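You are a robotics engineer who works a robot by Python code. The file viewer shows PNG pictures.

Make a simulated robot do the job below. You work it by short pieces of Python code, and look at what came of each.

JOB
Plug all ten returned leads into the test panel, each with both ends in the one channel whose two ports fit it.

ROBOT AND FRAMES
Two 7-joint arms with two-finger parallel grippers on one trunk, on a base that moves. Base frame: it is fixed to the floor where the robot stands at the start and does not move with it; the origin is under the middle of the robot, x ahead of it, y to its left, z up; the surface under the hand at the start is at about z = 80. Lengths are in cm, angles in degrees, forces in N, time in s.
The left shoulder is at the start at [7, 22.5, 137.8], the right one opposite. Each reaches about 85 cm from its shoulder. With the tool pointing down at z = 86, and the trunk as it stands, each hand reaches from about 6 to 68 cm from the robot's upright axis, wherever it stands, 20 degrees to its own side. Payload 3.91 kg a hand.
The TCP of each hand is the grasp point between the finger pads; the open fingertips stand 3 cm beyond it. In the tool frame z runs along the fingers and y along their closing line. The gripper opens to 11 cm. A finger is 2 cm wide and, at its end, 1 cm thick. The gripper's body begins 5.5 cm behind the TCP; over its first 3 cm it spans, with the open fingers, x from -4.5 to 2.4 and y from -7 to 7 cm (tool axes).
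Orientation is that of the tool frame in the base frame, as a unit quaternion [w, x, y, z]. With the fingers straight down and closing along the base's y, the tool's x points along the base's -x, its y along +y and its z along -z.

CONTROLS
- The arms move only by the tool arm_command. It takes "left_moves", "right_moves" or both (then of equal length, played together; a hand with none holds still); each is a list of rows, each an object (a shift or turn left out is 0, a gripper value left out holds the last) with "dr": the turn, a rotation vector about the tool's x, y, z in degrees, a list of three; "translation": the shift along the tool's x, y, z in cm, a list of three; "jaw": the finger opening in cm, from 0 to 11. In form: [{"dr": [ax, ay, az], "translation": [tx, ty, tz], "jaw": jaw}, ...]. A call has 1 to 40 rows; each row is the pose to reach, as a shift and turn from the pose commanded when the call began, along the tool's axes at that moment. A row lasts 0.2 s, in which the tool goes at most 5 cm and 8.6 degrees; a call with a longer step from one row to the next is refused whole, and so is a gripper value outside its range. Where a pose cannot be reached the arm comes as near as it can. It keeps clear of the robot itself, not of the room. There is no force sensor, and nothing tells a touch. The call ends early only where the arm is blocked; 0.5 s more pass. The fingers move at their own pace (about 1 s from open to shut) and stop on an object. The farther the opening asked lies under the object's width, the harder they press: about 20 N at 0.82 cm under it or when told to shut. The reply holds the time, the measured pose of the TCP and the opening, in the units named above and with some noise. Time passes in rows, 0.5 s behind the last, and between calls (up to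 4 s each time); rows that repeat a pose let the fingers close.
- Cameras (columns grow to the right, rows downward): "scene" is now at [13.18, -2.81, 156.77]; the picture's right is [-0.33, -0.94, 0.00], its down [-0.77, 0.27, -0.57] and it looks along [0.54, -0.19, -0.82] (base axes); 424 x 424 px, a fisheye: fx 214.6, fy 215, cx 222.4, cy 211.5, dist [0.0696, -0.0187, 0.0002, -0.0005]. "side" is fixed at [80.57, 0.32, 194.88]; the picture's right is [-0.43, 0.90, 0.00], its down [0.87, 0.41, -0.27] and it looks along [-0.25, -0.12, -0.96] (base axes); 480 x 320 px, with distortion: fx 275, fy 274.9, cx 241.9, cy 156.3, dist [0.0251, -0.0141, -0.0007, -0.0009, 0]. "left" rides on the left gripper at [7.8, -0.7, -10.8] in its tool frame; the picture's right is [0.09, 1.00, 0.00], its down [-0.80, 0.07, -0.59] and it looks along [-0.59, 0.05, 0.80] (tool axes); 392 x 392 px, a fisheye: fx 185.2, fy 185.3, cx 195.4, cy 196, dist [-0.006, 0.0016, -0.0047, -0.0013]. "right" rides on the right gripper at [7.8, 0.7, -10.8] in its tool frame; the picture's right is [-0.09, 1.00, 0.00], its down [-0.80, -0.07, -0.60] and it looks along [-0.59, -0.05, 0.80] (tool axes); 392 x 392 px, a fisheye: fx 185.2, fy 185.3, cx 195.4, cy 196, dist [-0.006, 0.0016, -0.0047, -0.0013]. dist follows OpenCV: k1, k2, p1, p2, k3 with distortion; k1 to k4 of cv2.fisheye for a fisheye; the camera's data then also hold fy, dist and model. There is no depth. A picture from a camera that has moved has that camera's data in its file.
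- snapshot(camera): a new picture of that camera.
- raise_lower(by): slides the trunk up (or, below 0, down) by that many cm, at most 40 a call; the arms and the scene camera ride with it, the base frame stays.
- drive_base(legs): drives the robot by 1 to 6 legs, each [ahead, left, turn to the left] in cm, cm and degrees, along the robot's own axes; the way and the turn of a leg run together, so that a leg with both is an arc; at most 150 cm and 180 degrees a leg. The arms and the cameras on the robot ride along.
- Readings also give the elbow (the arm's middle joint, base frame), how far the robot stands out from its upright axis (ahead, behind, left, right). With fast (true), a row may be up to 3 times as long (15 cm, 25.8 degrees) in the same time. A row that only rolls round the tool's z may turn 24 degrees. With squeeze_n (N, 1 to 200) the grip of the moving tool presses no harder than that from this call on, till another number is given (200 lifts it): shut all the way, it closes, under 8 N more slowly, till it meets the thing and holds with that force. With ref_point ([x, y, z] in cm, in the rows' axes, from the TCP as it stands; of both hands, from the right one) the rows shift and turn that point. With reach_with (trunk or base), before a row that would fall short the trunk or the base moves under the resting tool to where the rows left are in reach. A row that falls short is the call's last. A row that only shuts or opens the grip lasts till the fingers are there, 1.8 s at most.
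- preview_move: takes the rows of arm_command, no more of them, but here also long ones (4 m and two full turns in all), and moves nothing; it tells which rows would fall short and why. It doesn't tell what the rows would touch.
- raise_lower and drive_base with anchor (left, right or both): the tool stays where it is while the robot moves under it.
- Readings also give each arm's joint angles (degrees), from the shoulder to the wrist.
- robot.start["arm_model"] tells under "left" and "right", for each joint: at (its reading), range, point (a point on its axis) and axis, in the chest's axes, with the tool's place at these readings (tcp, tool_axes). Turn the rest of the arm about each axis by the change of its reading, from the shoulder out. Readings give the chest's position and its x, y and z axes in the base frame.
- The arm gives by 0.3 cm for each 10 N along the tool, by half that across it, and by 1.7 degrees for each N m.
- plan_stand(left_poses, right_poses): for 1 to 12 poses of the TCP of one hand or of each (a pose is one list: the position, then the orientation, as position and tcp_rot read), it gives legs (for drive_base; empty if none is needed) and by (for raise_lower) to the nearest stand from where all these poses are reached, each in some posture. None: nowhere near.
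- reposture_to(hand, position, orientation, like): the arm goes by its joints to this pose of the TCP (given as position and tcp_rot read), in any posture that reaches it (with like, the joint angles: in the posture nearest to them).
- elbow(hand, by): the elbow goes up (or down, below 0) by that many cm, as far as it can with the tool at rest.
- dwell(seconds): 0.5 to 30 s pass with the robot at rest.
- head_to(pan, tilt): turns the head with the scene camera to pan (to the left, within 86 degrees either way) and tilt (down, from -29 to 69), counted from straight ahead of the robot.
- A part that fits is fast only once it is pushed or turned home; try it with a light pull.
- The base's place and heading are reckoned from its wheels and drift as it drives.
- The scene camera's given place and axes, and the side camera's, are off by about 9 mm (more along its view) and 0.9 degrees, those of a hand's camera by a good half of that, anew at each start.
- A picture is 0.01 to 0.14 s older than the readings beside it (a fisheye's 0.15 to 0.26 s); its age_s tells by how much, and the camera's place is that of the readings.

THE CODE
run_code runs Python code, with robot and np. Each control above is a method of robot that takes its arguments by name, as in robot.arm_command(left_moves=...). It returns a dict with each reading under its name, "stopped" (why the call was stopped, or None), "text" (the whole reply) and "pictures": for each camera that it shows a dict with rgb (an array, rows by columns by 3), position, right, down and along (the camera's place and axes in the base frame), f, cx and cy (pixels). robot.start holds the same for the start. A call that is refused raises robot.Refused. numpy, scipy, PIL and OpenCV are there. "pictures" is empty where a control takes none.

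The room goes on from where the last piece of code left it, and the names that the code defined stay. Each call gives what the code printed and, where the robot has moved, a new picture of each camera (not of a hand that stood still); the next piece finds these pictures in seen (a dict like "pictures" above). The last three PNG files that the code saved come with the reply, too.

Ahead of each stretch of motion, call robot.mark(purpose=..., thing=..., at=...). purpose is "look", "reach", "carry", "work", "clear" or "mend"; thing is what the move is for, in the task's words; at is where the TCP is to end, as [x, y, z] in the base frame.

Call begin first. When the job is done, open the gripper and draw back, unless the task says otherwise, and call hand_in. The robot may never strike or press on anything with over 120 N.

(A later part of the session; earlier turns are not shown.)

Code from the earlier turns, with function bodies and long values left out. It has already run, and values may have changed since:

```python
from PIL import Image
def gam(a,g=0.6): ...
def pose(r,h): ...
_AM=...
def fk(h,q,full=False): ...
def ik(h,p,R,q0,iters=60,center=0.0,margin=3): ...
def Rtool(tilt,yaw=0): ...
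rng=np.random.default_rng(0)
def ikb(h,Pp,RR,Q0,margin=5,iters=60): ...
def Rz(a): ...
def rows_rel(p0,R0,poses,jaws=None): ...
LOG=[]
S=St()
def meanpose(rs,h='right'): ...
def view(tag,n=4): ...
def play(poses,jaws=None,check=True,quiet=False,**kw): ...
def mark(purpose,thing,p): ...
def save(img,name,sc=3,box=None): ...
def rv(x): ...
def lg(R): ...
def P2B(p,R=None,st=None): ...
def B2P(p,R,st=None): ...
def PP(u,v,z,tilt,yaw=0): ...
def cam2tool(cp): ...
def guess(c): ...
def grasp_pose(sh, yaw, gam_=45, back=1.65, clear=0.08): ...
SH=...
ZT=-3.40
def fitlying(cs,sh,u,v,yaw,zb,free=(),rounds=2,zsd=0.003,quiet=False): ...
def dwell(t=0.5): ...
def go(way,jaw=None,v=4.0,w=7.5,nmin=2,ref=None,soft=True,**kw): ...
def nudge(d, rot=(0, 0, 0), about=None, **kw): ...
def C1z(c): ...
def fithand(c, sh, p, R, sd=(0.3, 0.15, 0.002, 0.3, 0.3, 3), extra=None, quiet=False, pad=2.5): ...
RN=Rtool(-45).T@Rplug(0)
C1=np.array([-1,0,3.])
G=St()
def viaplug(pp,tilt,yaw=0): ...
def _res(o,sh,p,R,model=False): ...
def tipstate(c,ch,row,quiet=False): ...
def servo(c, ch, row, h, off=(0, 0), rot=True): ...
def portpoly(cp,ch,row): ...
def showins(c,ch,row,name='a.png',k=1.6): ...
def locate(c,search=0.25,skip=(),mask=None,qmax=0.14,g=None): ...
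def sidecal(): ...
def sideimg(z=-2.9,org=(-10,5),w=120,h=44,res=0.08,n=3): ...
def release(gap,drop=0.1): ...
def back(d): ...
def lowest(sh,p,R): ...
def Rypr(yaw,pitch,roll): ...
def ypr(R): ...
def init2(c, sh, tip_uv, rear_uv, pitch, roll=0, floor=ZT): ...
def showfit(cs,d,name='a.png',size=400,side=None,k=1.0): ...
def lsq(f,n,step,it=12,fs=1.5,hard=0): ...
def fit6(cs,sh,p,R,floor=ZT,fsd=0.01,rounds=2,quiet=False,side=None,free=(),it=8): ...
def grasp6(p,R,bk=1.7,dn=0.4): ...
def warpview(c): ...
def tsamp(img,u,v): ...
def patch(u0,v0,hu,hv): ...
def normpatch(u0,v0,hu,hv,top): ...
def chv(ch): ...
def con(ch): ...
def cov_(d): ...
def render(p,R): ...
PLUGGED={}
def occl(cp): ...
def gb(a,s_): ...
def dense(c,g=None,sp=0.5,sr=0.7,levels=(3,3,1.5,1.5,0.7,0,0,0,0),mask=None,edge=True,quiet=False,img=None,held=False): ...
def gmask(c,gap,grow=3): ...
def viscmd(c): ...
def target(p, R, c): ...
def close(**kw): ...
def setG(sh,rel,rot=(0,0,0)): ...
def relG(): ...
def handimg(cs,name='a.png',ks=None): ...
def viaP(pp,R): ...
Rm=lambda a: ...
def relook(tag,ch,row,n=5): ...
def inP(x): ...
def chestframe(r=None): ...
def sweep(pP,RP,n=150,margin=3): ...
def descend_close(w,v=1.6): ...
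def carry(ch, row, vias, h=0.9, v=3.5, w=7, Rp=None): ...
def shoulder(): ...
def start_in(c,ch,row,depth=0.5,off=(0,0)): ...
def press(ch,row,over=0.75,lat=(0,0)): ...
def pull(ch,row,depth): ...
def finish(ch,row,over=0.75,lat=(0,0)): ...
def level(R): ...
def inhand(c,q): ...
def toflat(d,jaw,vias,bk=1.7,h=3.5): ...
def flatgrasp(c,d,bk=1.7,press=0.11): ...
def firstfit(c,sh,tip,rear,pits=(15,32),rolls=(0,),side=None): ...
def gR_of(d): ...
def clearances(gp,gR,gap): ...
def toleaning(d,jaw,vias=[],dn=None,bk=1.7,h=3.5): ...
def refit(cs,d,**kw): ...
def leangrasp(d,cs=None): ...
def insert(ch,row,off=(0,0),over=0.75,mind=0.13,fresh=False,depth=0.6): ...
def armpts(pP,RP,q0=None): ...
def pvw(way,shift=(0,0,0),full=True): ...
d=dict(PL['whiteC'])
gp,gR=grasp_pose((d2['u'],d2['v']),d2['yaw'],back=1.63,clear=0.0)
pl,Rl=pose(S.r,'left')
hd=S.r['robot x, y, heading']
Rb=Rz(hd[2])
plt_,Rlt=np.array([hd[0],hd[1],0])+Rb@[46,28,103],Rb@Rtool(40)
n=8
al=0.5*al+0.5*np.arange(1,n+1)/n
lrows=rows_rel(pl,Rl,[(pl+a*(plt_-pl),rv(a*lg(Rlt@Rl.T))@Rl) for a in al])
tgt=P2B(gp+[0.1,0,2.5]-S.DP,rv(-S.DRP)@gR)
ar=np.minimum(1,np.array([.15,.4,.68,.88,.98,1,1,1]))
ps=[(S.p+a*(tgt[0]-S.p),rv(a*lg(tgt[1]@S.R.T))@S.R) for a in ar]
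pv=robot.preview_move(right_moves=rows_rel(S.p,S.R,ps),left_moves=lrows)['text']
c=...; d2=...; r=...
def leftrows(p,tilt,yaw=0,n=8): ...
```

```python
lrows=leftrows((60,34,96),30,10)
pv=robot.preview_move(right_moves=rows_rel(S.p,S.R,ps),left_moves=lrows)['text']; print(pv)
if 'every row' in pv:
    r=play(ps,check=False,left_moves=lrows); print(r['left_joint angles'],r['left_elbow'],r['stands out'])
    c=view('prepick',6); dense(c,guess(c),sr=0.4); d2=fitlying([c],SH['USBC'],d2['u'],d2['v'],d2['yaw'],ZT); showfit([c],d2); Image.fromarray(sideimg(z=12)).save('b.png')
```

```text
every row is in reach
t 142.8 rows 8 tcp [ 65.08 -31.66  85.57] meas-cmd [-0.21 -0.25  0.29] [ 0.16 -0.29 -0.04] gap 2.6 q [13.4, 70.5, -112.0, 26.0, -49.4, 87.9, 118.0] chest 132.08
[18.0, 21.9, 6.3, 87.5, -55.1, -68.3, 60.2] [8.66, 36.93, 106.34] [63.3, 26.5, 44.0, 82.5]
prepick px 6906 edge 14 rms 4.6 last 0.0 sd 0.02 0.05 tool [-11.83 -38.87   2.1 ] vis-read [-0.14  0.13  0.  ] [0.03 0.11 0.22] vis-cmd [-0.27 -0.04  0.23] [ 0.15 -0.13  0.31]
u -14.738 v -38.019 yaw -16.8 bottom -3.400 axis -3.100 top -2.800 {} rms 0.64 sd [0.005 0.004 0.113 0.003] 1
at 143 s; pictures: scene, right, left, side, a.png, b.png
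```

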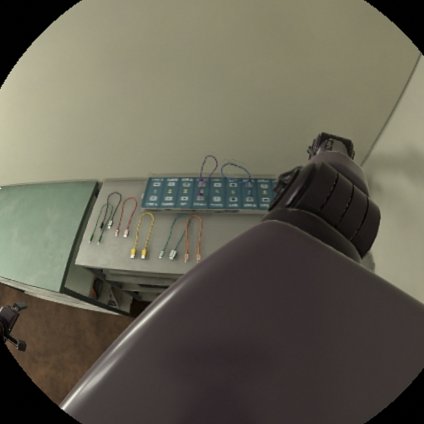

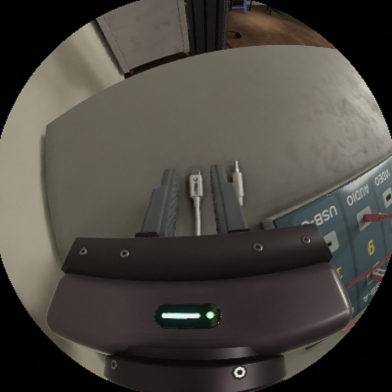

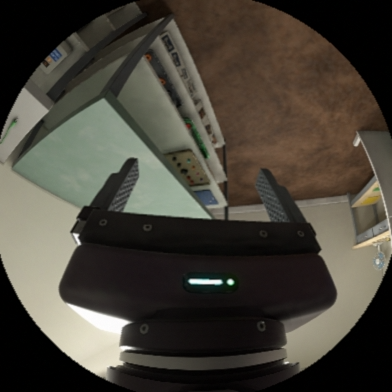

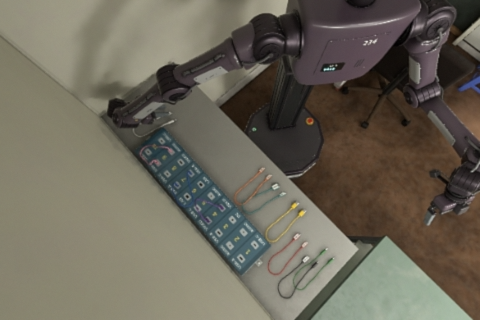

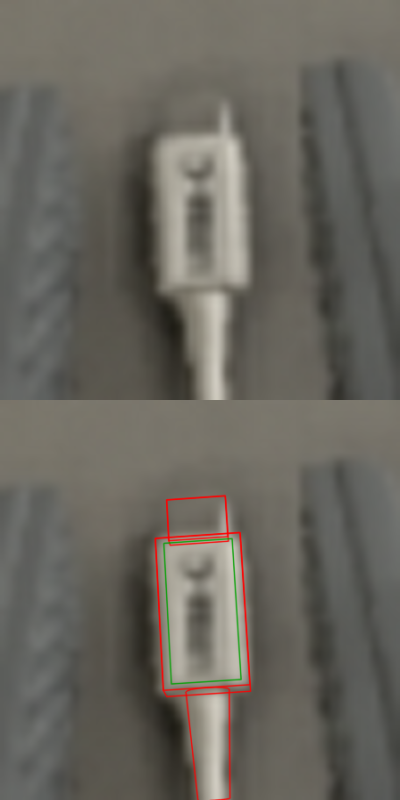

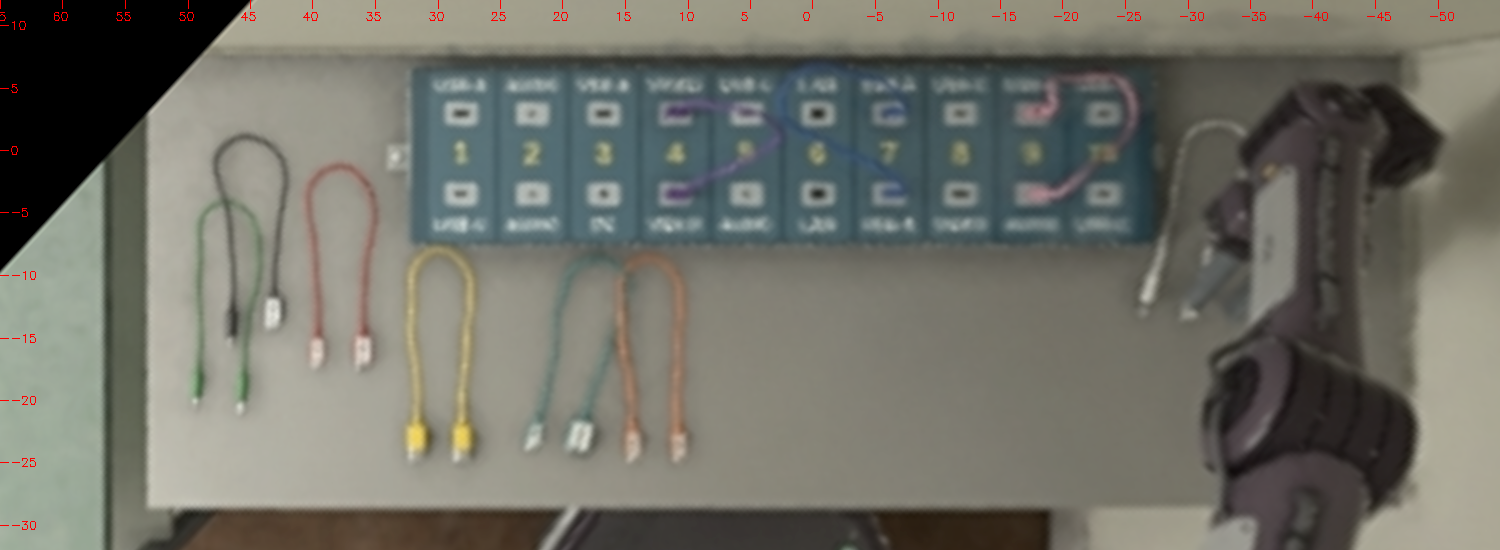

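```python
gp,gR=grasp_pose((d2['u'],d2['v']),d2['yaw'],back=1.63,clear=0.0)
w=P2B(gp-np.array([-0.27,-0.04,0.18+0.1]),rv([-0.1,0.1,-0.3])@gR); mark('reach',S.thing,w[0]); descend_close(w)
cg=view('grip',6); dense(cg,guess(cg),sr=0.4); print('C1z',C1z(cg).round(3)); G.sh=SH['USBC']; p,R=inhand(cg,d2)
rel=RN.T@(p-C1); e=lg(RN.T@R); setG(G.sh,[rel[0],0.005,rel[2]],(0,e[1],0))
G.p,G.R=fithand(cg,G.sh,G.p,G.R,sd=(0.3,0.02,0.002,0.01,0.01,0.2)); print(relG()); handimg([cg])
```

```text
t 144.8 rows 4 tcp [ 65.22 -31.44  82.86] meas-cmd [-0.08  0.01  0.31] [0.18 0.03 0.2 ] gap 1.12 q [6.4, 63.3, -108.7, 15.5, -37.9, 92.5, 128.9] chest 132.08
grip px 7570 edge 8 rms 4.9 last 0.001 sd 0.023 0.07 tool [-11.85 -38.91  -0.59] vis-read [-0.26 -0.01 -0.02] [0.15 0.09 0.09] vis-cmd [-0.3  -0.05  0.26] [0.2  0.08 0.31]
C1z -0.015
rel C1 [ 1.599 -0.015  0.309] tip [ 2.199 -0.015  0.307] [ 0.   0.2 -0. ]
in hand: change [-0.004 -0.012  0.    -0.    -0.    -0.198] rms 0.67 shoulder in tool [0.347 0.007 3.909]
(array([ 1.595, -0.007,  0.309]), array([-0. ,  0.2, -0.2]))
at 145 s; pictures: scene, right, side, a.png
```

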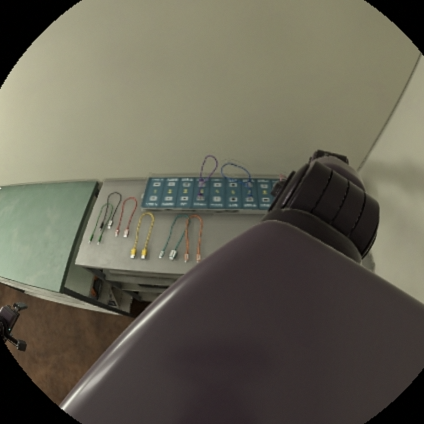

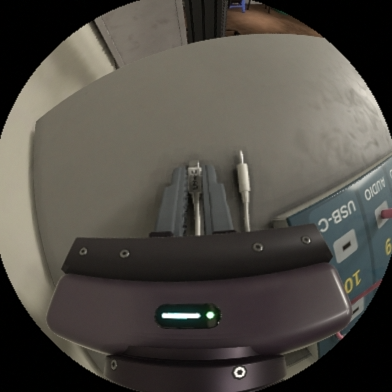

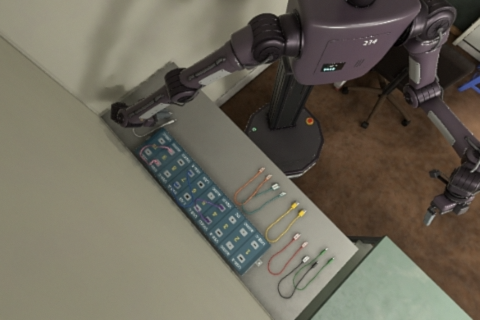

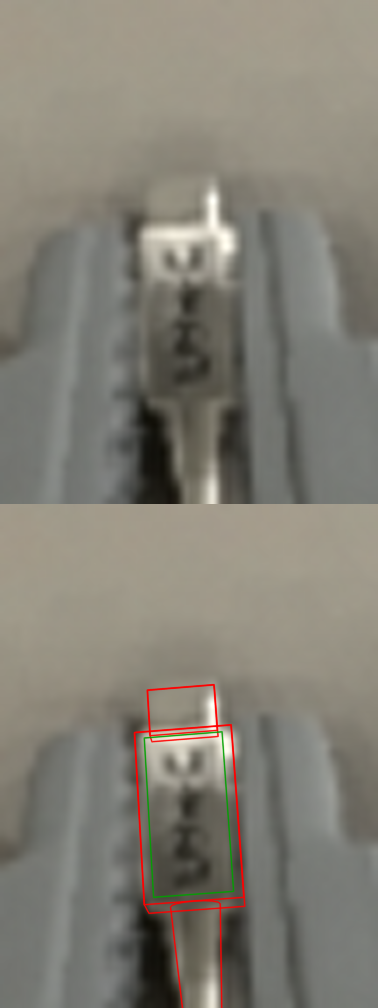

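```python
def yawmap(u,pitch,vs,yaws,shift=(0,0,0),margin=4):
    cp_,cR=chestframe(); m=_AM['right']; ns=14; Pp=[];RR=[]
    for v in vs:
        for y in yaws:
            p,R=P2B(*grasp6(np.array([u,v,-2.9])-shift,Rypr(y,pitch,0))); Pp+= [cR.T@(p-cp_)]*ns; RR+=[cR.T@R]*ns
    Q0=np.array([10,85,-70,90,-45,25,140])+rng.normal(0,22,(len(Pp),7))
    Q,e,pts=ikb('right',np.array(Pp),np.array(RR),Q0,margin); ok=((e<0.1)&(Q[:,6]>60)&(Q[:,1]>35)&(Q[:,0]<100)).reshape(len(vs),len(yaws),ns).any(2)
    print('u',u,'pitch',pitch,'shift',shift,'yaws',list(yaws))
    for v,row in zip(vs,ok): print('%4d '%v,' '.join('o' if k else '.' for k in row))
yawmap(-17,15,range(-35,30,10),range(-75,76,15)); yawmap(-27,0,range(-35,40,10),range(-75,76,15))
```

```text
u -17 pitch 15 shift (0, 0, 0) yaws [-75, -60, -45, -30, -15, 0, 15, 30, 45, 60, 75]
 -35  . . . o o o o o o o o
 -25  . o o o o o o o o o o
 -15  . o o o o o o o o o o
  -5  . . o o o o o o o o o
   5  . . . o o o o o o o o
  15  . . . . o o o . . . .
  25  . . . . . . . . . . .
u -27 pitch 0 shift (0, 0, 0) yaws [-75, -60, -45, -30, -15, 0, 15, 30, 45, 60, 75]
 -35  . o o . o o o o o o o
 -25  . . . o o o o o o o o
 -15  . . o . o o o o o o o
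  -5  . o o o o o o o o o o
   5  . . o o o o o o o . .
  15  . . . . o o . . . . .
  25  . . . . o . . . . . .
  35  . . . . . . . . . . .
at 145 s; pictures: none, as the robot has not moved
```

```python
setG(SH['USBC'],[1.597,0.003,0.30],(0,0.2,0))
# offsets of the commanded pose were renewed at the stop; carry them over by the readings
S.DI=np.array([-0.22,-0.05,0.06]); S.DR=np.array([0.0,0.0,0.0])
c=carry(5,1,[([-17,-36.5,0.5],Rtool(-37,-8)),([-24,-22,1.5],Rtool(-14,14)),([-22,-1,2.5],Rtool(15,10)),([-8,3.5,2.8],Rtool(42,1))],h=1.0)
handimg([cg,c]); Image.fromarray(sideimg()).save('b.png')
```

```text
t 150.3 rows 23 tcp [78.33 10.63 88.29] meas-cmd [-0.15  0.04  0.33] [ 0.16 -0.2   0.16] gap 1.12 q [12.8, 78.2, -52.7, 103.2, -23.8, -59.5, 139.5] chest 131.91
t 150.9 meas-cmd [-0.11  0.05  0.25] [ 0.2  -0.2   0.06] gap 1.12 [12.7, 78.2, -52.7, 103.3, -23.8, -59.5, 139.6]
preins px 38551 edge 1 rms 5.6 last 0.001 sd 0.004 0.02 tool [0.95 3.16 4.85] vis-read [-0.27 -0.07  0.02] [-0.25  0.03 -0.12] vis-cmd [-0.35 -0.11  0.29] [-0.09 -0.14 -0.14]
  tip-port [-0.126 -0.053  1.236] turn [-0.09 -0.14 -0.14]
at 154 s; pictures: scene, right, side, a.png, b.png
```

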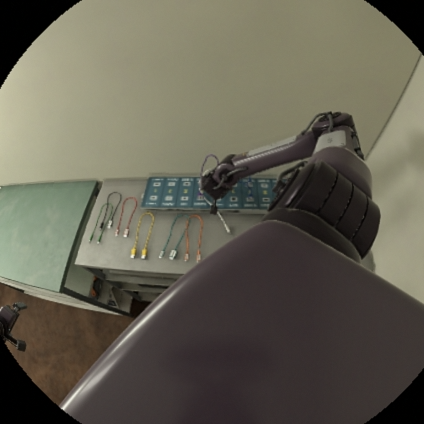

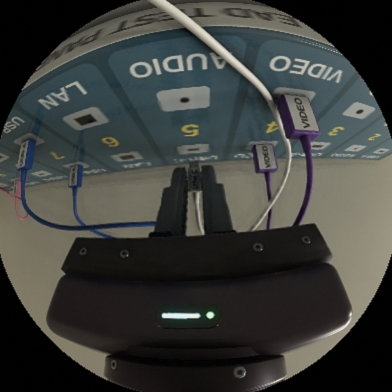

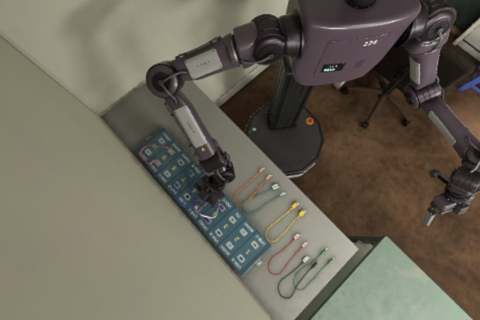

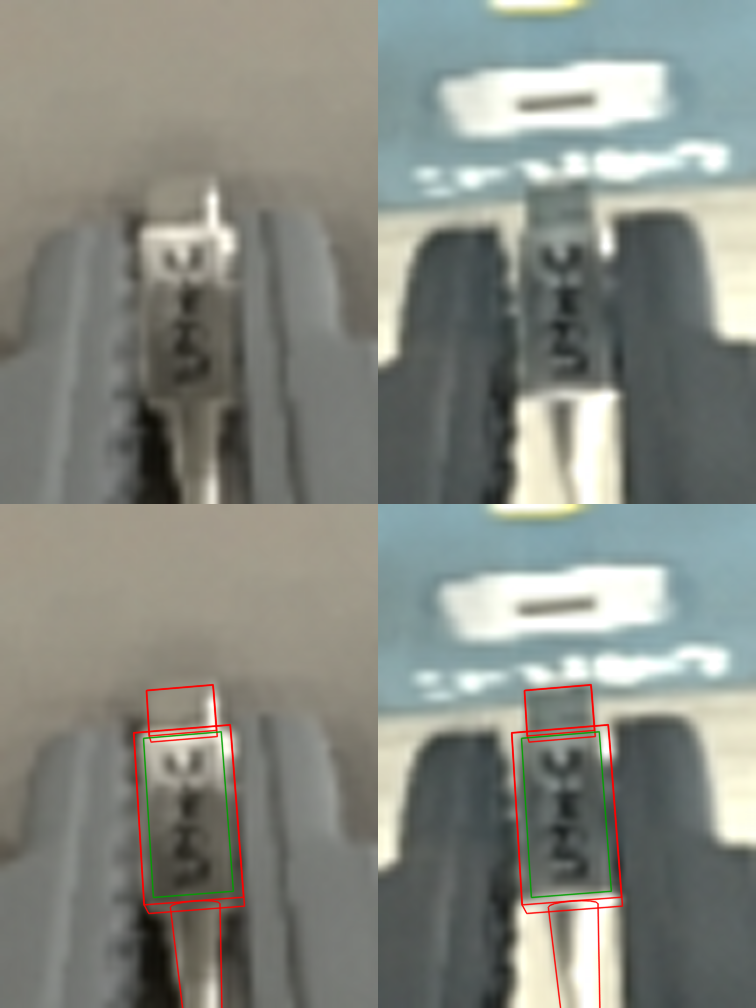

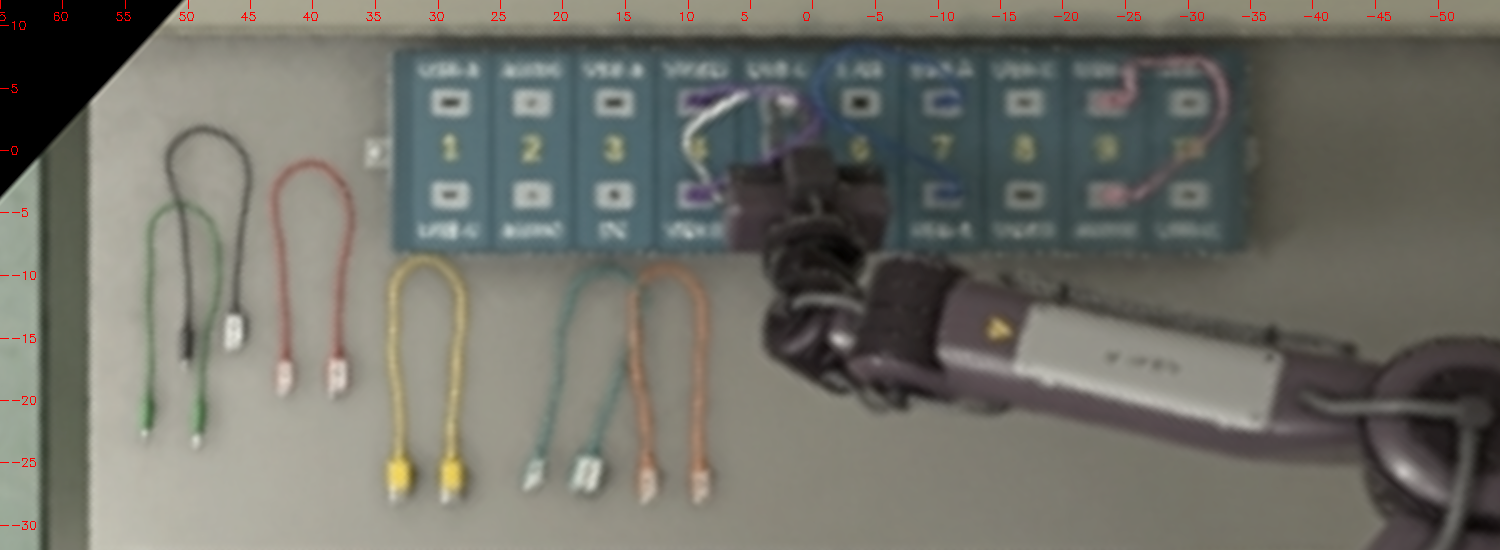

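```python
S.DI=np.array([-0.35,-0.08,0.27]); S.DR=np.array([-0.1,-0.1,-0.15]); S.DP=np.array([-0.2,0.0,0.22]); S.DRP=np.array([0.1,-0.1,0.2])
def lookB(w2,vias=[],gap=2.6,bk=4.5):
    release(gap); mark('reach',S.thing,w2[0])
    go([back(bk)]+vias+[w2]); c=view('B',6); dense(c,guess(c),sr=1.5)
    save(gam(c['rgb'],0.8),'b.png',3); Image.fromarray(sideimg()).save('c.png'); return c
if insert(5,1,fresh=True,depth=0.55): cB1=lookB(PP(-11,5,10,8,8),gap=2.4)
```

```text
preins2 px 38556 edge 1 rms 5.4 last 0.001 sd 0.004 0.02 tool [0.95 3.16 4.85] vis-read [-0.27 -0.07  0.02] [-0.24  0.04 -0.12] vis-cmd [-0.35 -0.11  0.29] [-0.08 -0.14 -0.14]
  tip-port [-0.126 -0.051  1.235] turn [-0.08 -0.14 -0.14]
t 161.1 rows 7 tcp [78.36 10.77 86.85] meas-cmd [-0.26  0.13  0.67] [ 0.26 -0.83 -0.2 ] gap 1.12 q [12.9, 76.0, -54.6, 100.7, -18.6, -59.7, 135.6] chest 131.82
in px 36531 edge 2 rms 5.4 last 0.001 sd 0.004 0.02 tool [1.04 3.28 3.47] vis-read [-0.09 -0.09  0.08] [-0.27 -0.07 -0.24] vis-cmd [-0.4  -0.05  0.69] [-0.1  -0.86 -0.44]
  tip-port [ 0.002  0.068 -0.114] turn [-0.02 -0.73 -0.29]
NOT IN YET
at 162 s; pictures: scene, right, side, a.png
```

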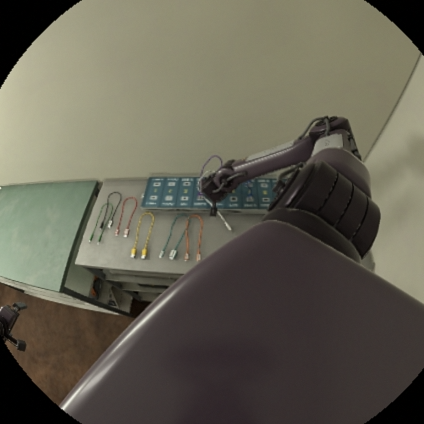

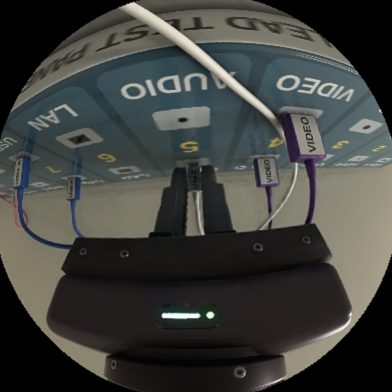

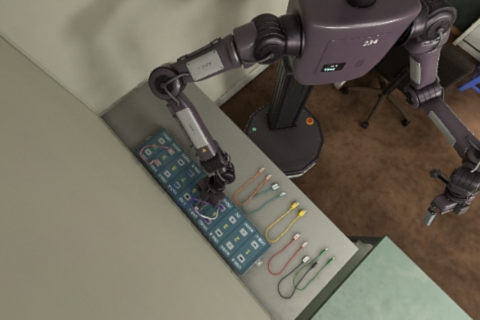

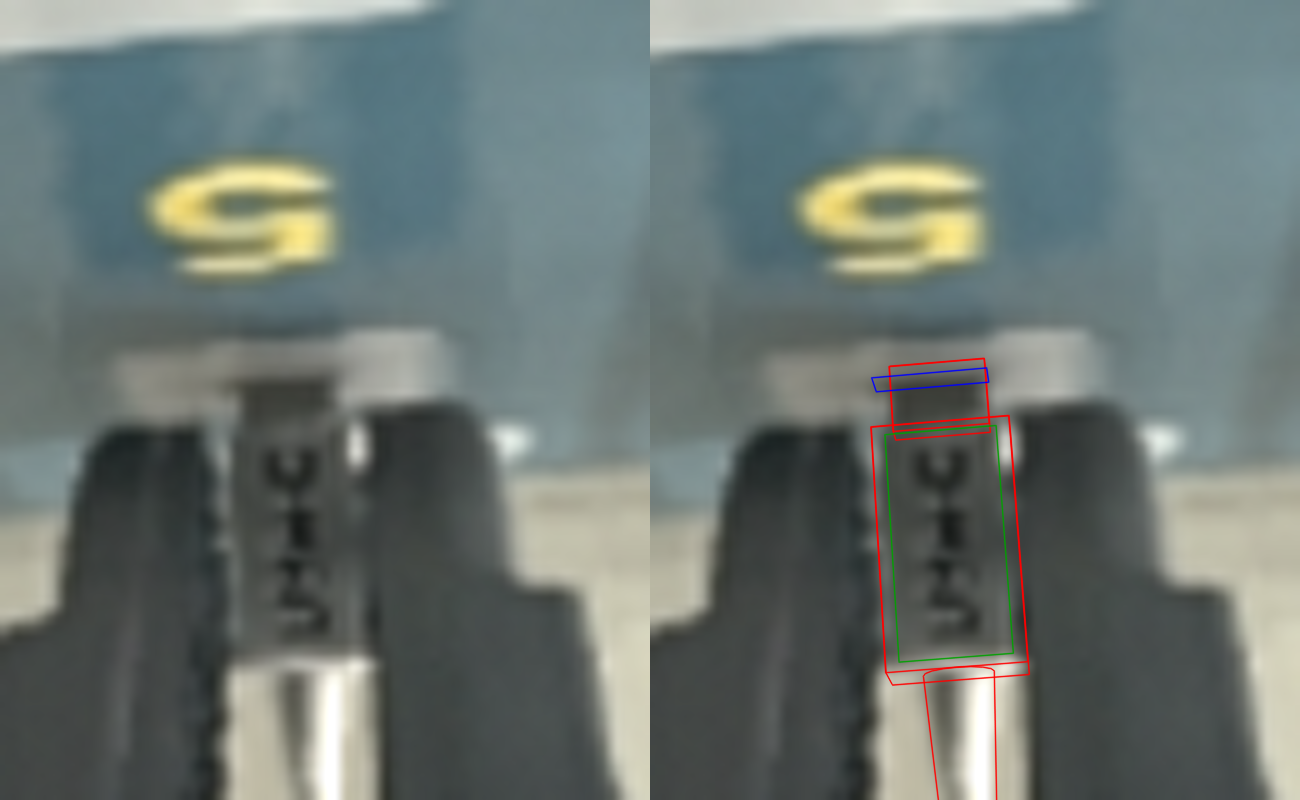

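```python
mark('work',S.thing,S.p); w1=nudge([-0.01,-0.09,0.25]); w2=nudge([-0.01,-0.09,-0.15]); S.depthcmd+=0.15
play([w1,nudge([-0.01,-0.09,0.05]),w2,w2]); c=relook('in2',5,1); showins(c,5,1)
```

```text
t 163.7 rows 4 tcp [78.35 10.74 86.81] meas-cmd [-0.25  0.19  0.78] [ 0.32 -0.82 -0.05] gap 1.12 q [12.7, 76.2, -54.8, 100.8, -18.0, -59.6, 135.4] chest 131.82
in2 px 36317 edge 3 rms 5.6 last 0.001 sd 0.004 0.02 tool [1.04 3.26 3.43] vis-read [-0.09 -0.09  0.08] [-0.22 -0.1  -0.26] vis-cmd [-0.39  0.02  0.8 ] [ 0.07 -0.92 -0.35]
  tip-port [ 0.003  0.056 -0.158] turn [ 0.15 -0.78 -0.21]
at 165 s; pictures: scene, side, a.png
```

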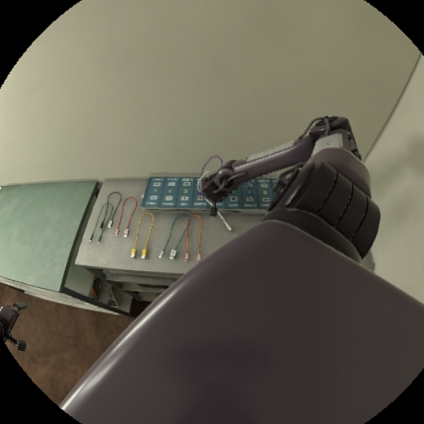

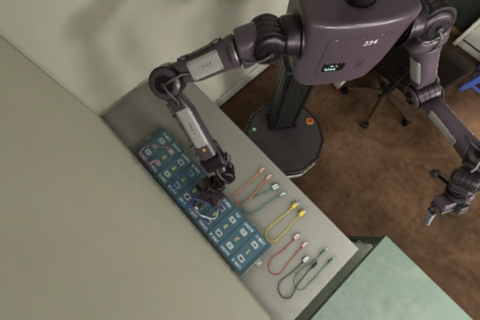

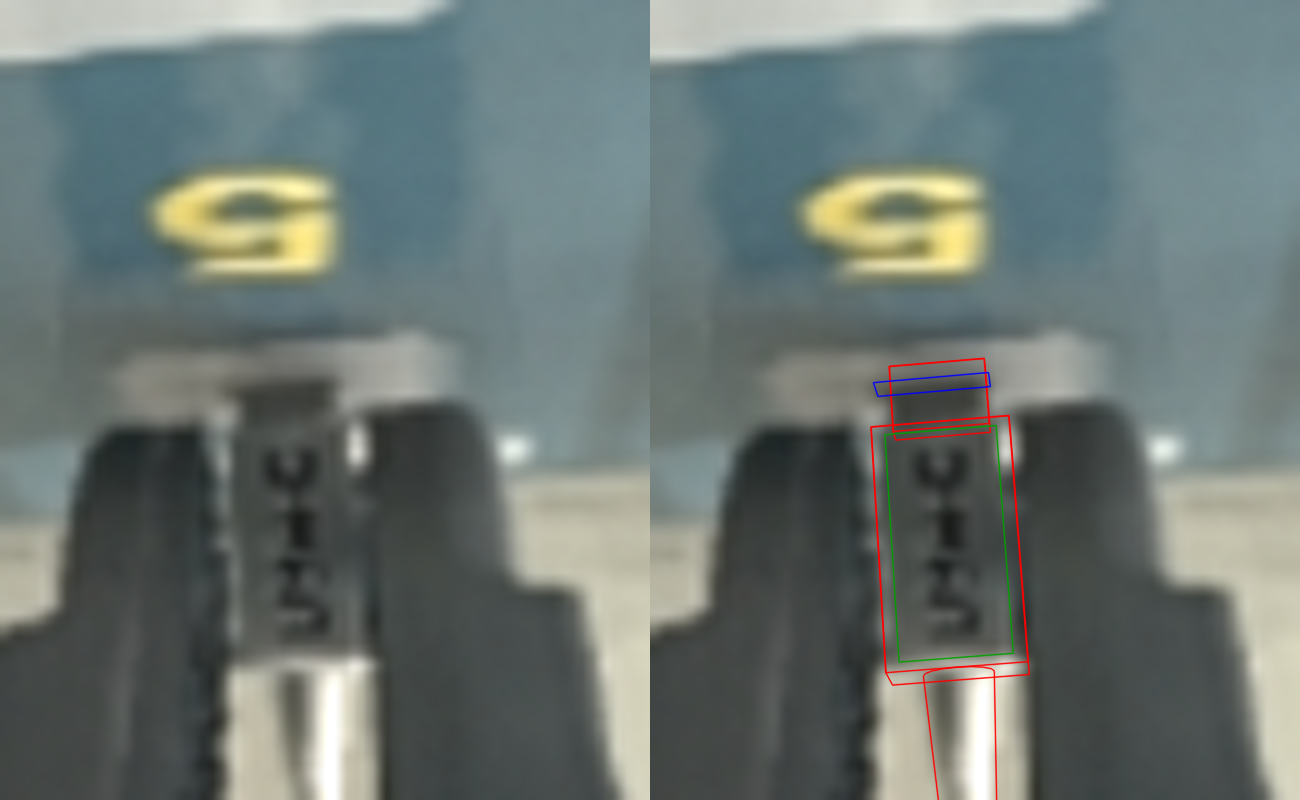

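```python
go([nudge([0.03,0.05,-0.3],(0,0.7,0),about=G.p+G.R[:,0]*0.5)],v=0.4); S.depthcmd+=0.3; c=relook('in3',5,1); showins(c,5,1)
```

```text
t 170.4 rows 3 tcp [78.46 10.61 86.4 ] meas-cmd [-0.22  0.01  0.64] [-0.16 -0.97 -0.07] gap 1.11 q [12.8, 75.6, -54.4, 100.1, -19.2, -59.2, 135.5] chest 131.8
in3 px 36110 edge 1 rms 5.4 last 0.001 sd 0.004 0.02 tool [1.07 3.25 3.1 ] vis-read [-0.26 -0.05  0.1 ] [-0.23 -0.04 -0.17] vis-cmd [-0.43 -0.04  0.74] [-0.4  -1.03 -0.26]
  tip-port [ 0.001  0.022 -0.514] turn [-0.31 -0.19 -0.12]
at 172 s; pictures: scene, right, side, a.png
```

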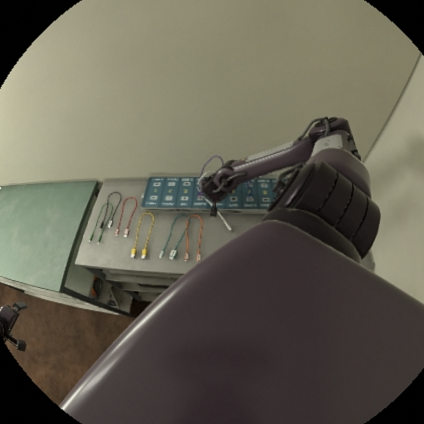

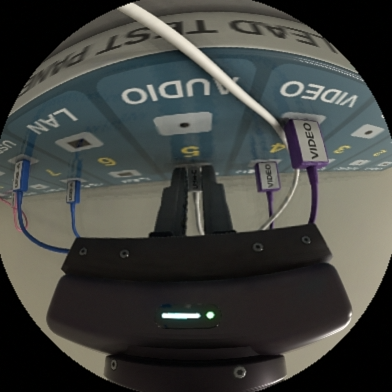

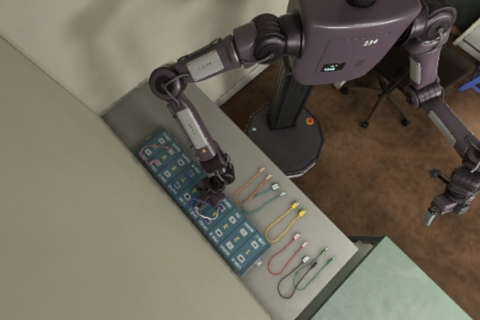

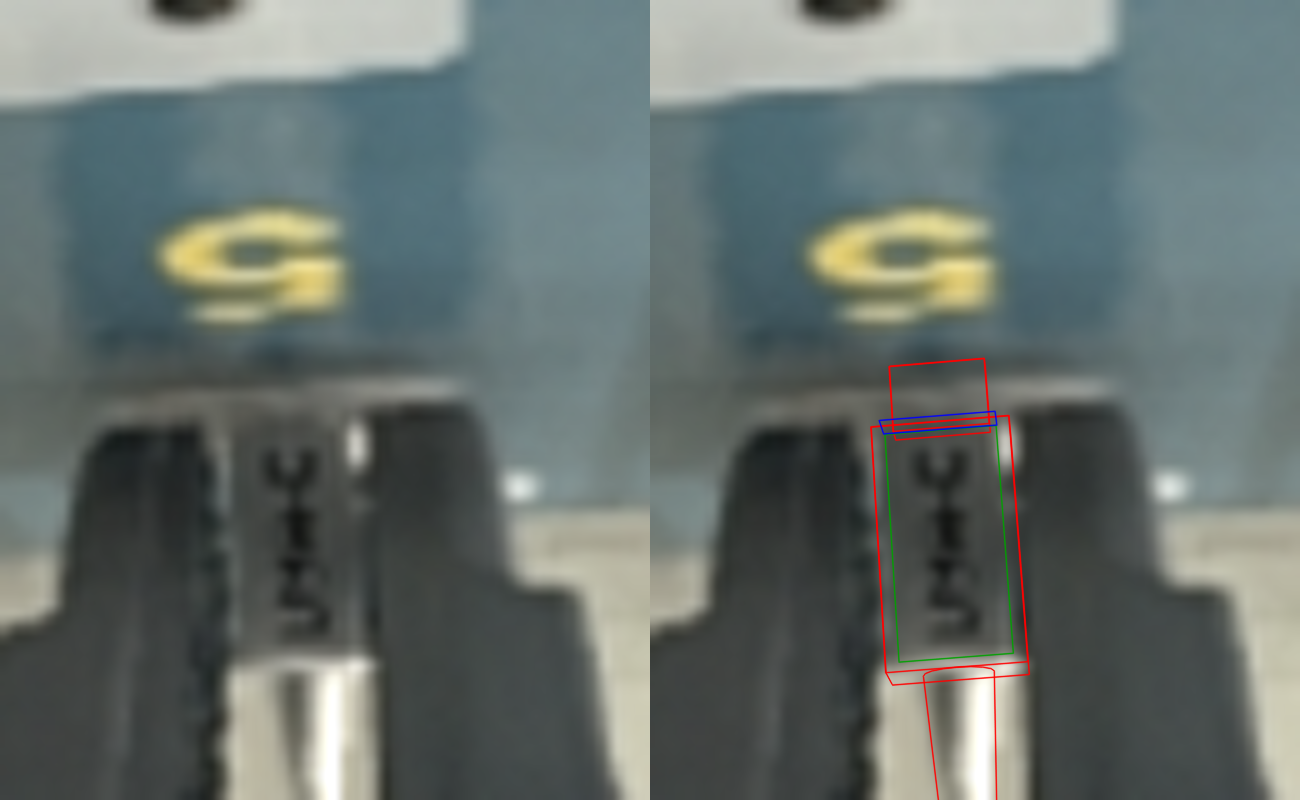

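```python
dz=0.36; S.depthcmd+=dz; go([nudge([0,0,-dz])],v=0.45); c=relook('home',5,1); e,_=tipstate(c,5,1,True)
if -e[2]>0.53:
    c=pull(5,1,-e[2]); showins(c,5,1); PLUGGED[(5,1)]=S.thing; cB1=lookB(PP(-11,5,10,8,8),gap=2.4)
```

```text
t 176.9 rows 3 tcp [78.51 10.68 86.39] meas-cmd [-0.17  0.08  0.99] [-0.13 -1.34  0.04] gap 1.11 q [12.9, 75.3, -54.8, 99.7, -18.2, -59.4, 134.7] chest 131.87
home px 35434 edge 2 rms 5.3 last 0.0 sd 0.004 0.02 tool [1.05 3.26 3.02] vis-read [-0.27 -0.11  0.04] [-0.2  -0.07 -0.23] vis-cmd [-0.45 -0.04  1.02] [-0.41 -1.38 -0.29]
  tip-port [ 0.004  0.027 -0.578] turn [-0.33 -0.54 -0.15]
t 180.3 rows 3 tcp [78.53 10.66 86.41] meas-cmd [-0.08  0.06  0.09] [-0.07 -0.11 -0.02] gap 1.11 q [12.5, 75.9, -54.3, 100.5, -19.0, -59.3, 135.6] chest 131.83
pull px 36146 edge 2 rms 5.3 last 0.001 sd 0.004 0.02 tool [1.08 3.24 3.04] vis-read [-0.28 -0.1   0.06] [-0.2  -0.   -0.16] vis-cmd [-0.34 -0.05  0.12] [-0.25 -0.12 -0.2 ]
  tip-port [ 0.     0.027 -0.577] turn [-0.17  0.02 -0.06]
t 182.4 rows 2 tcp [78.44 10.67 86.45] meas-cmd [-0.16  0.07  0.23] [-0.03 -0.36 -0.02] gap 2.41 q [12.5, 75.9, -54.4, 100.5, -18.5, -59.5, 135.3] chest 131.88
t 184.9 rows 10 tcp [65.97 12.34 93.6 ] meas-cmd [-0.22 -0.07  0.2 ] [ 0.07 -0.07  0.12] gap 2.41 q [15.0, 79.8, -33.1, 114.8, -75.2, -24.4, 164.4] chest 131.87
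B px 14796 edge 0 rms 4.9 last 0.0 sd 0.017 0.05 tool [-11.34   5.    10.36] vis-read [-0.21  0.02  0.12] [-0.19 -0.17 -0.09] vis-cmd [-0.34 -0.    0.36] [-0.15 -0.41  0.08]
at 188 s; pictures: scene, right, side, a.png, b.png, c.png
```

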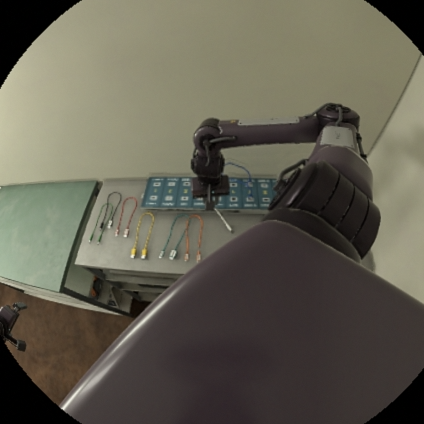

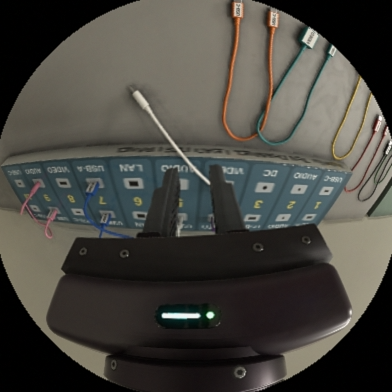

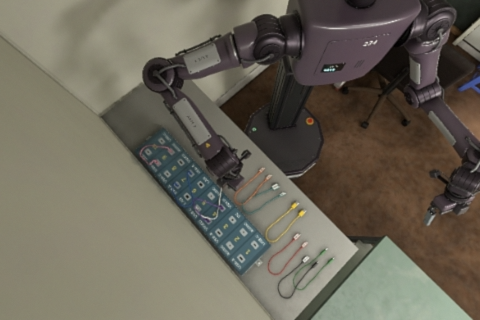

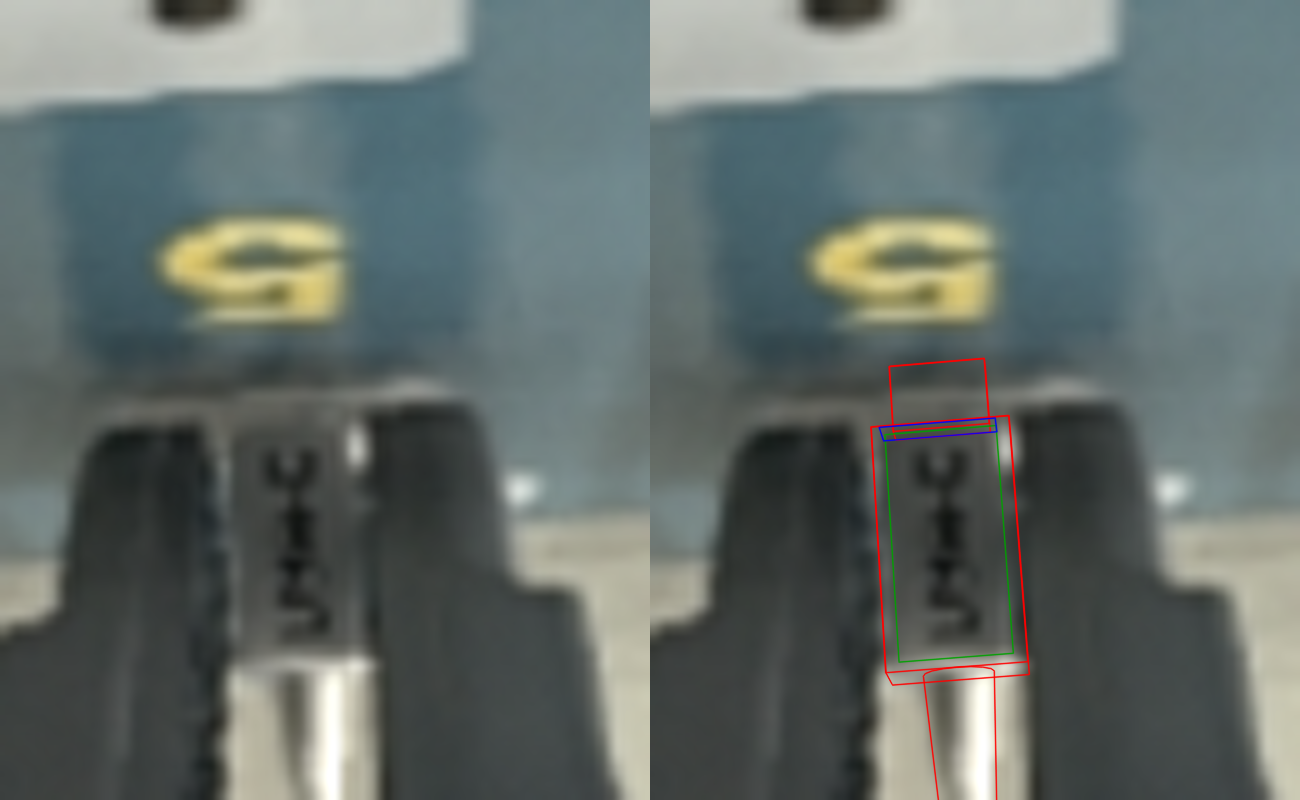

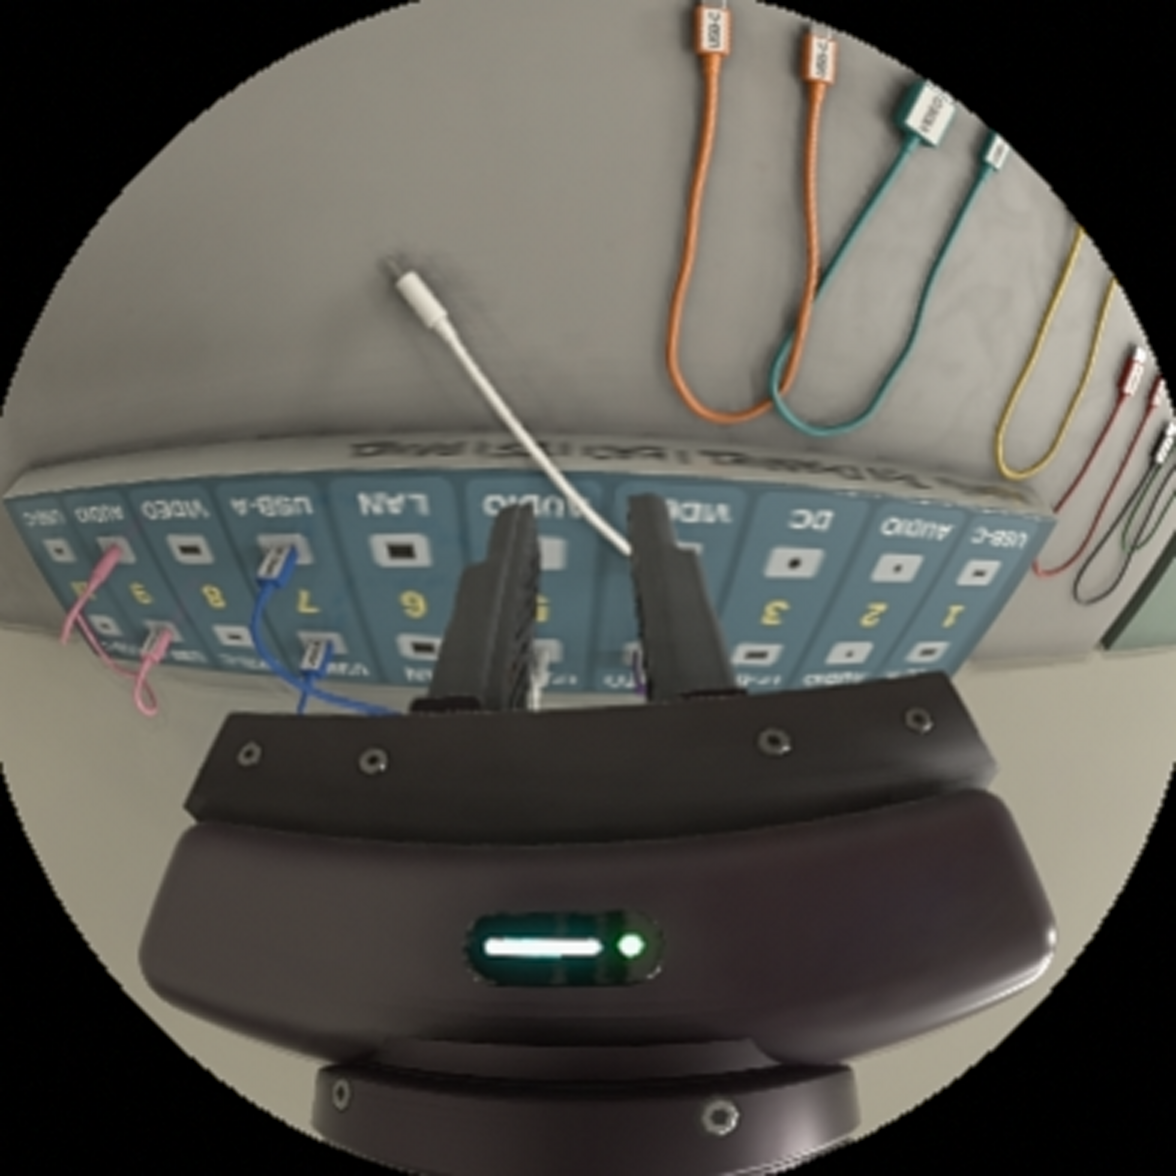

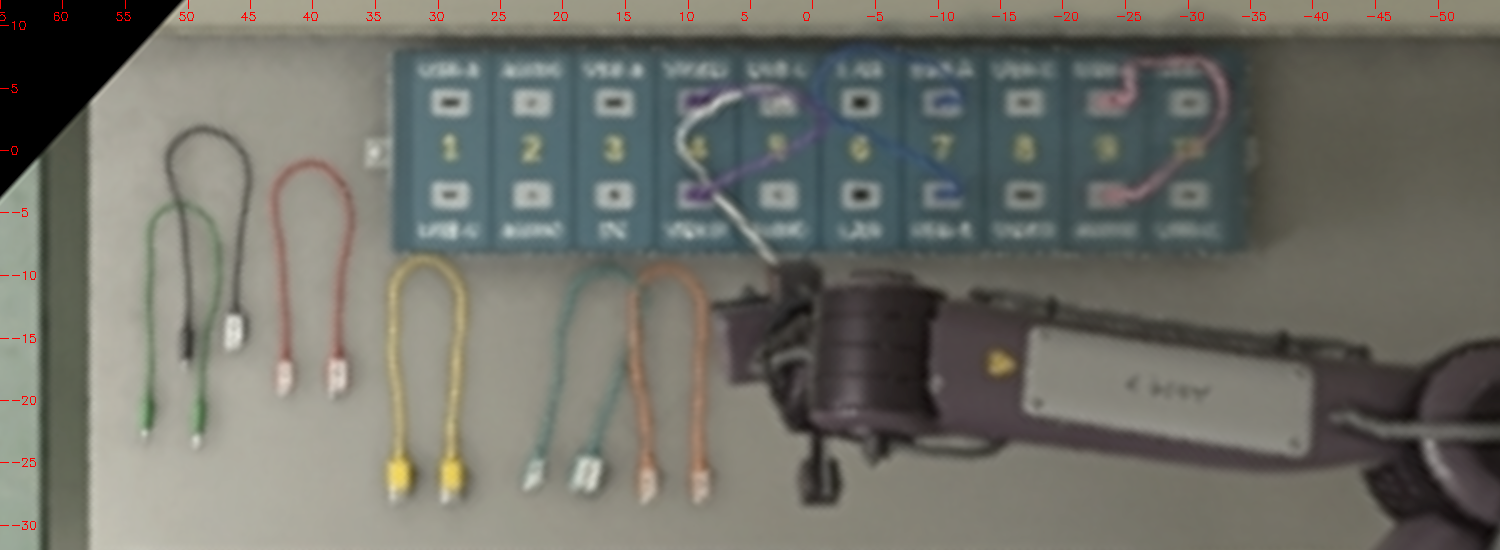

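```python
S.DP=np.array([-0.27,0.0,0.26]); S.DRP=np.array([0.0,-0.1,0.1])
d=firstfit(cB1,SH['AUD'],(129.5,86.5),(145.5,106.5),pits=(12,22))
c=toleaning(d,2.3,dn=0.5); d,db=refit([cB1,c],d)
```

```text
shoulder [-15.666  -2.245  -2.794] ypr [43.  20.6  1.2] lowest -0.000 rms 0.467 sd [0.01 0.01 0.01 0.1  0.43 0.21] 1 {}
shoulder [-15.662  -2.245  -2.801] ypr [42.8 20.2  0. ] lowest -0.000 rms 0.474 sd [0.01 0.01 0.01 0.1  0.4  0.24] 1 {}
fingers over bench 0.73 body lowest 3.6 over panel 3.6 wrist [-8.  5. 18.]
t 190.6 rows 9 tcp [62.36  5.78 87.1 ] meas-cmd [-0.02 -0.    0.2 ] [ 0.03 -0.27  0.15] gap 2.27 q [46.6, 72.2, -76.0, 92.9, -83.5, -1.4, 121.7] chest 131.8
prepick px 7951 edge 14 rms 3.6 last 0.0 sd 0.015 0.03 tool [-15.05  -1.64   3.73] vis-read [-0.23  0.03  0.03] [-0.14  0.04 -0.02] vis-cmd [-0.29  0.01  0.23] [-0.17 -0.24  0.07]
shoulder [-15.688  -2.216  -2.758] ypr [43.2 22.4  1.3] lowest 0.001 rms 0.590 sd [0.   0.   0.   0.1  0.21 0.13] 2 {}
shoulder [-15.688  -2.223  -2.722] ypr [43.1 20.9  1.2] lowest 0.065 rms 0.589 sd [0.01 0.   0.02 0.1  0.46 0.14] 2 {}
at 192 s; pictures: scene, right, side, a.png
```

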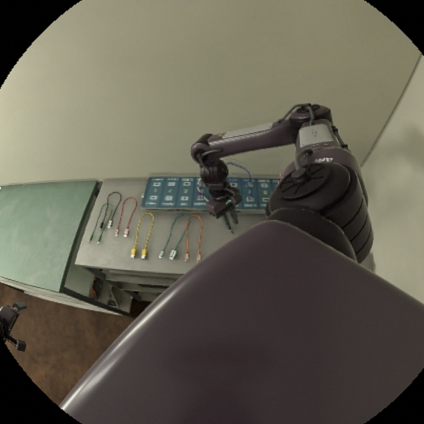

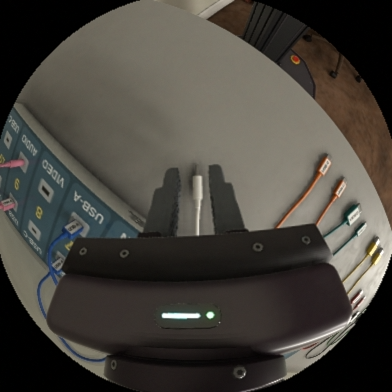

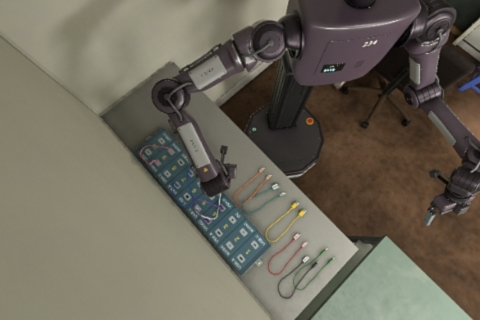

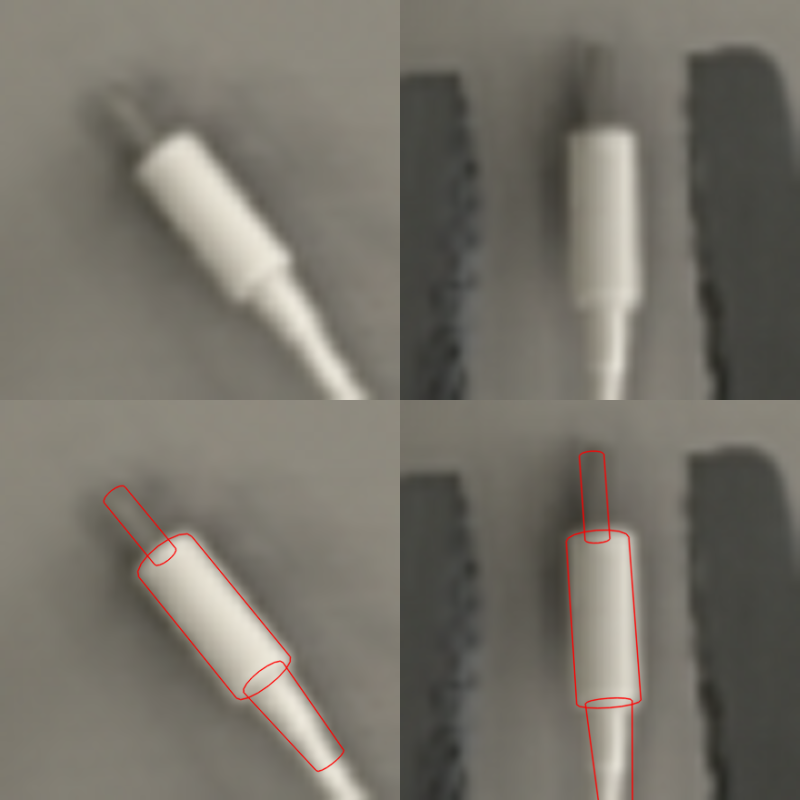

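```python
cg=leangrasp(d); sp_=shoulder()
c=carry(5,0,[(sp_+[0.3,0.3,3.3],0.15),([-9,2,3.8],0.72)],h=0.8)
handimg([cg,c],'b.png')
```

```text
t 194.4 rows 6 tcp [63.    6.57 83.98] meas-cmd [-0.18 -0.01  0.26] [ 0.06 -0.19  0.03] gap 0.77 q [49.7, 69.0, -83.5, 87.8, -77.4, -1.5, 120.0] chest 131.81
grip px 7613 edge 10 rms 4.3 last 0.0 sd 0.014 0.04 tool [-14.24  -0.83   0.61] vis-read [-0.12  0.06 -0.01] [-0.25  0.01  0.  ] vis-cmd [-0.28  0.02  0.29] [-0.22 -0.26  0.05]
rel C1 [1.72  0.007 0.477] tip [2.98  0.006 0.476] [ 0.   0.  -0.1]
in hand: change [ 0.005 -0.091 -0.    -0.    -0.     0.037] rms 1.08 shoulder in tool [0.557 0.086 3.882]
(array([ 1.725, -0.086,  0.477]), array([-0.,  0.,  0.]))
t 197.5 rows 13 tcp [71.33 10.52 88.52] meas-cmd [-0.25 -0.05  0.19] [-0.    0.01  0.03] gap 0.77 q [41.4, 79.1, -87.0, 113.3, -32.5, -67.9, 157.6] chest 131.81
t 198.0 meas-cmd [-0.27 -0.04  0.19] [0.06 0.03 0.17] gap 0.77 [41.5, 79.1, -87.0, 113.3, -32.5, -67.8, 157.6]
preins px 15892 edge 0 rms 4.8 last 0.0 sd 0.008 0.03 tool [-6.05  3.2   5.23] vis-read [-0.18 -0.    0.11] [-0.2  -0.09 -0.2 ] vis-cmd [-0.45 -0.01  0.3 ] [-0.22 -0.16 -0.11]
  tip-port [-0.097  0.084  0.835] turn [-0.12 -0.06  0.04]
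at 198 s; pictures: scene, right, side, a.png, b.png
```

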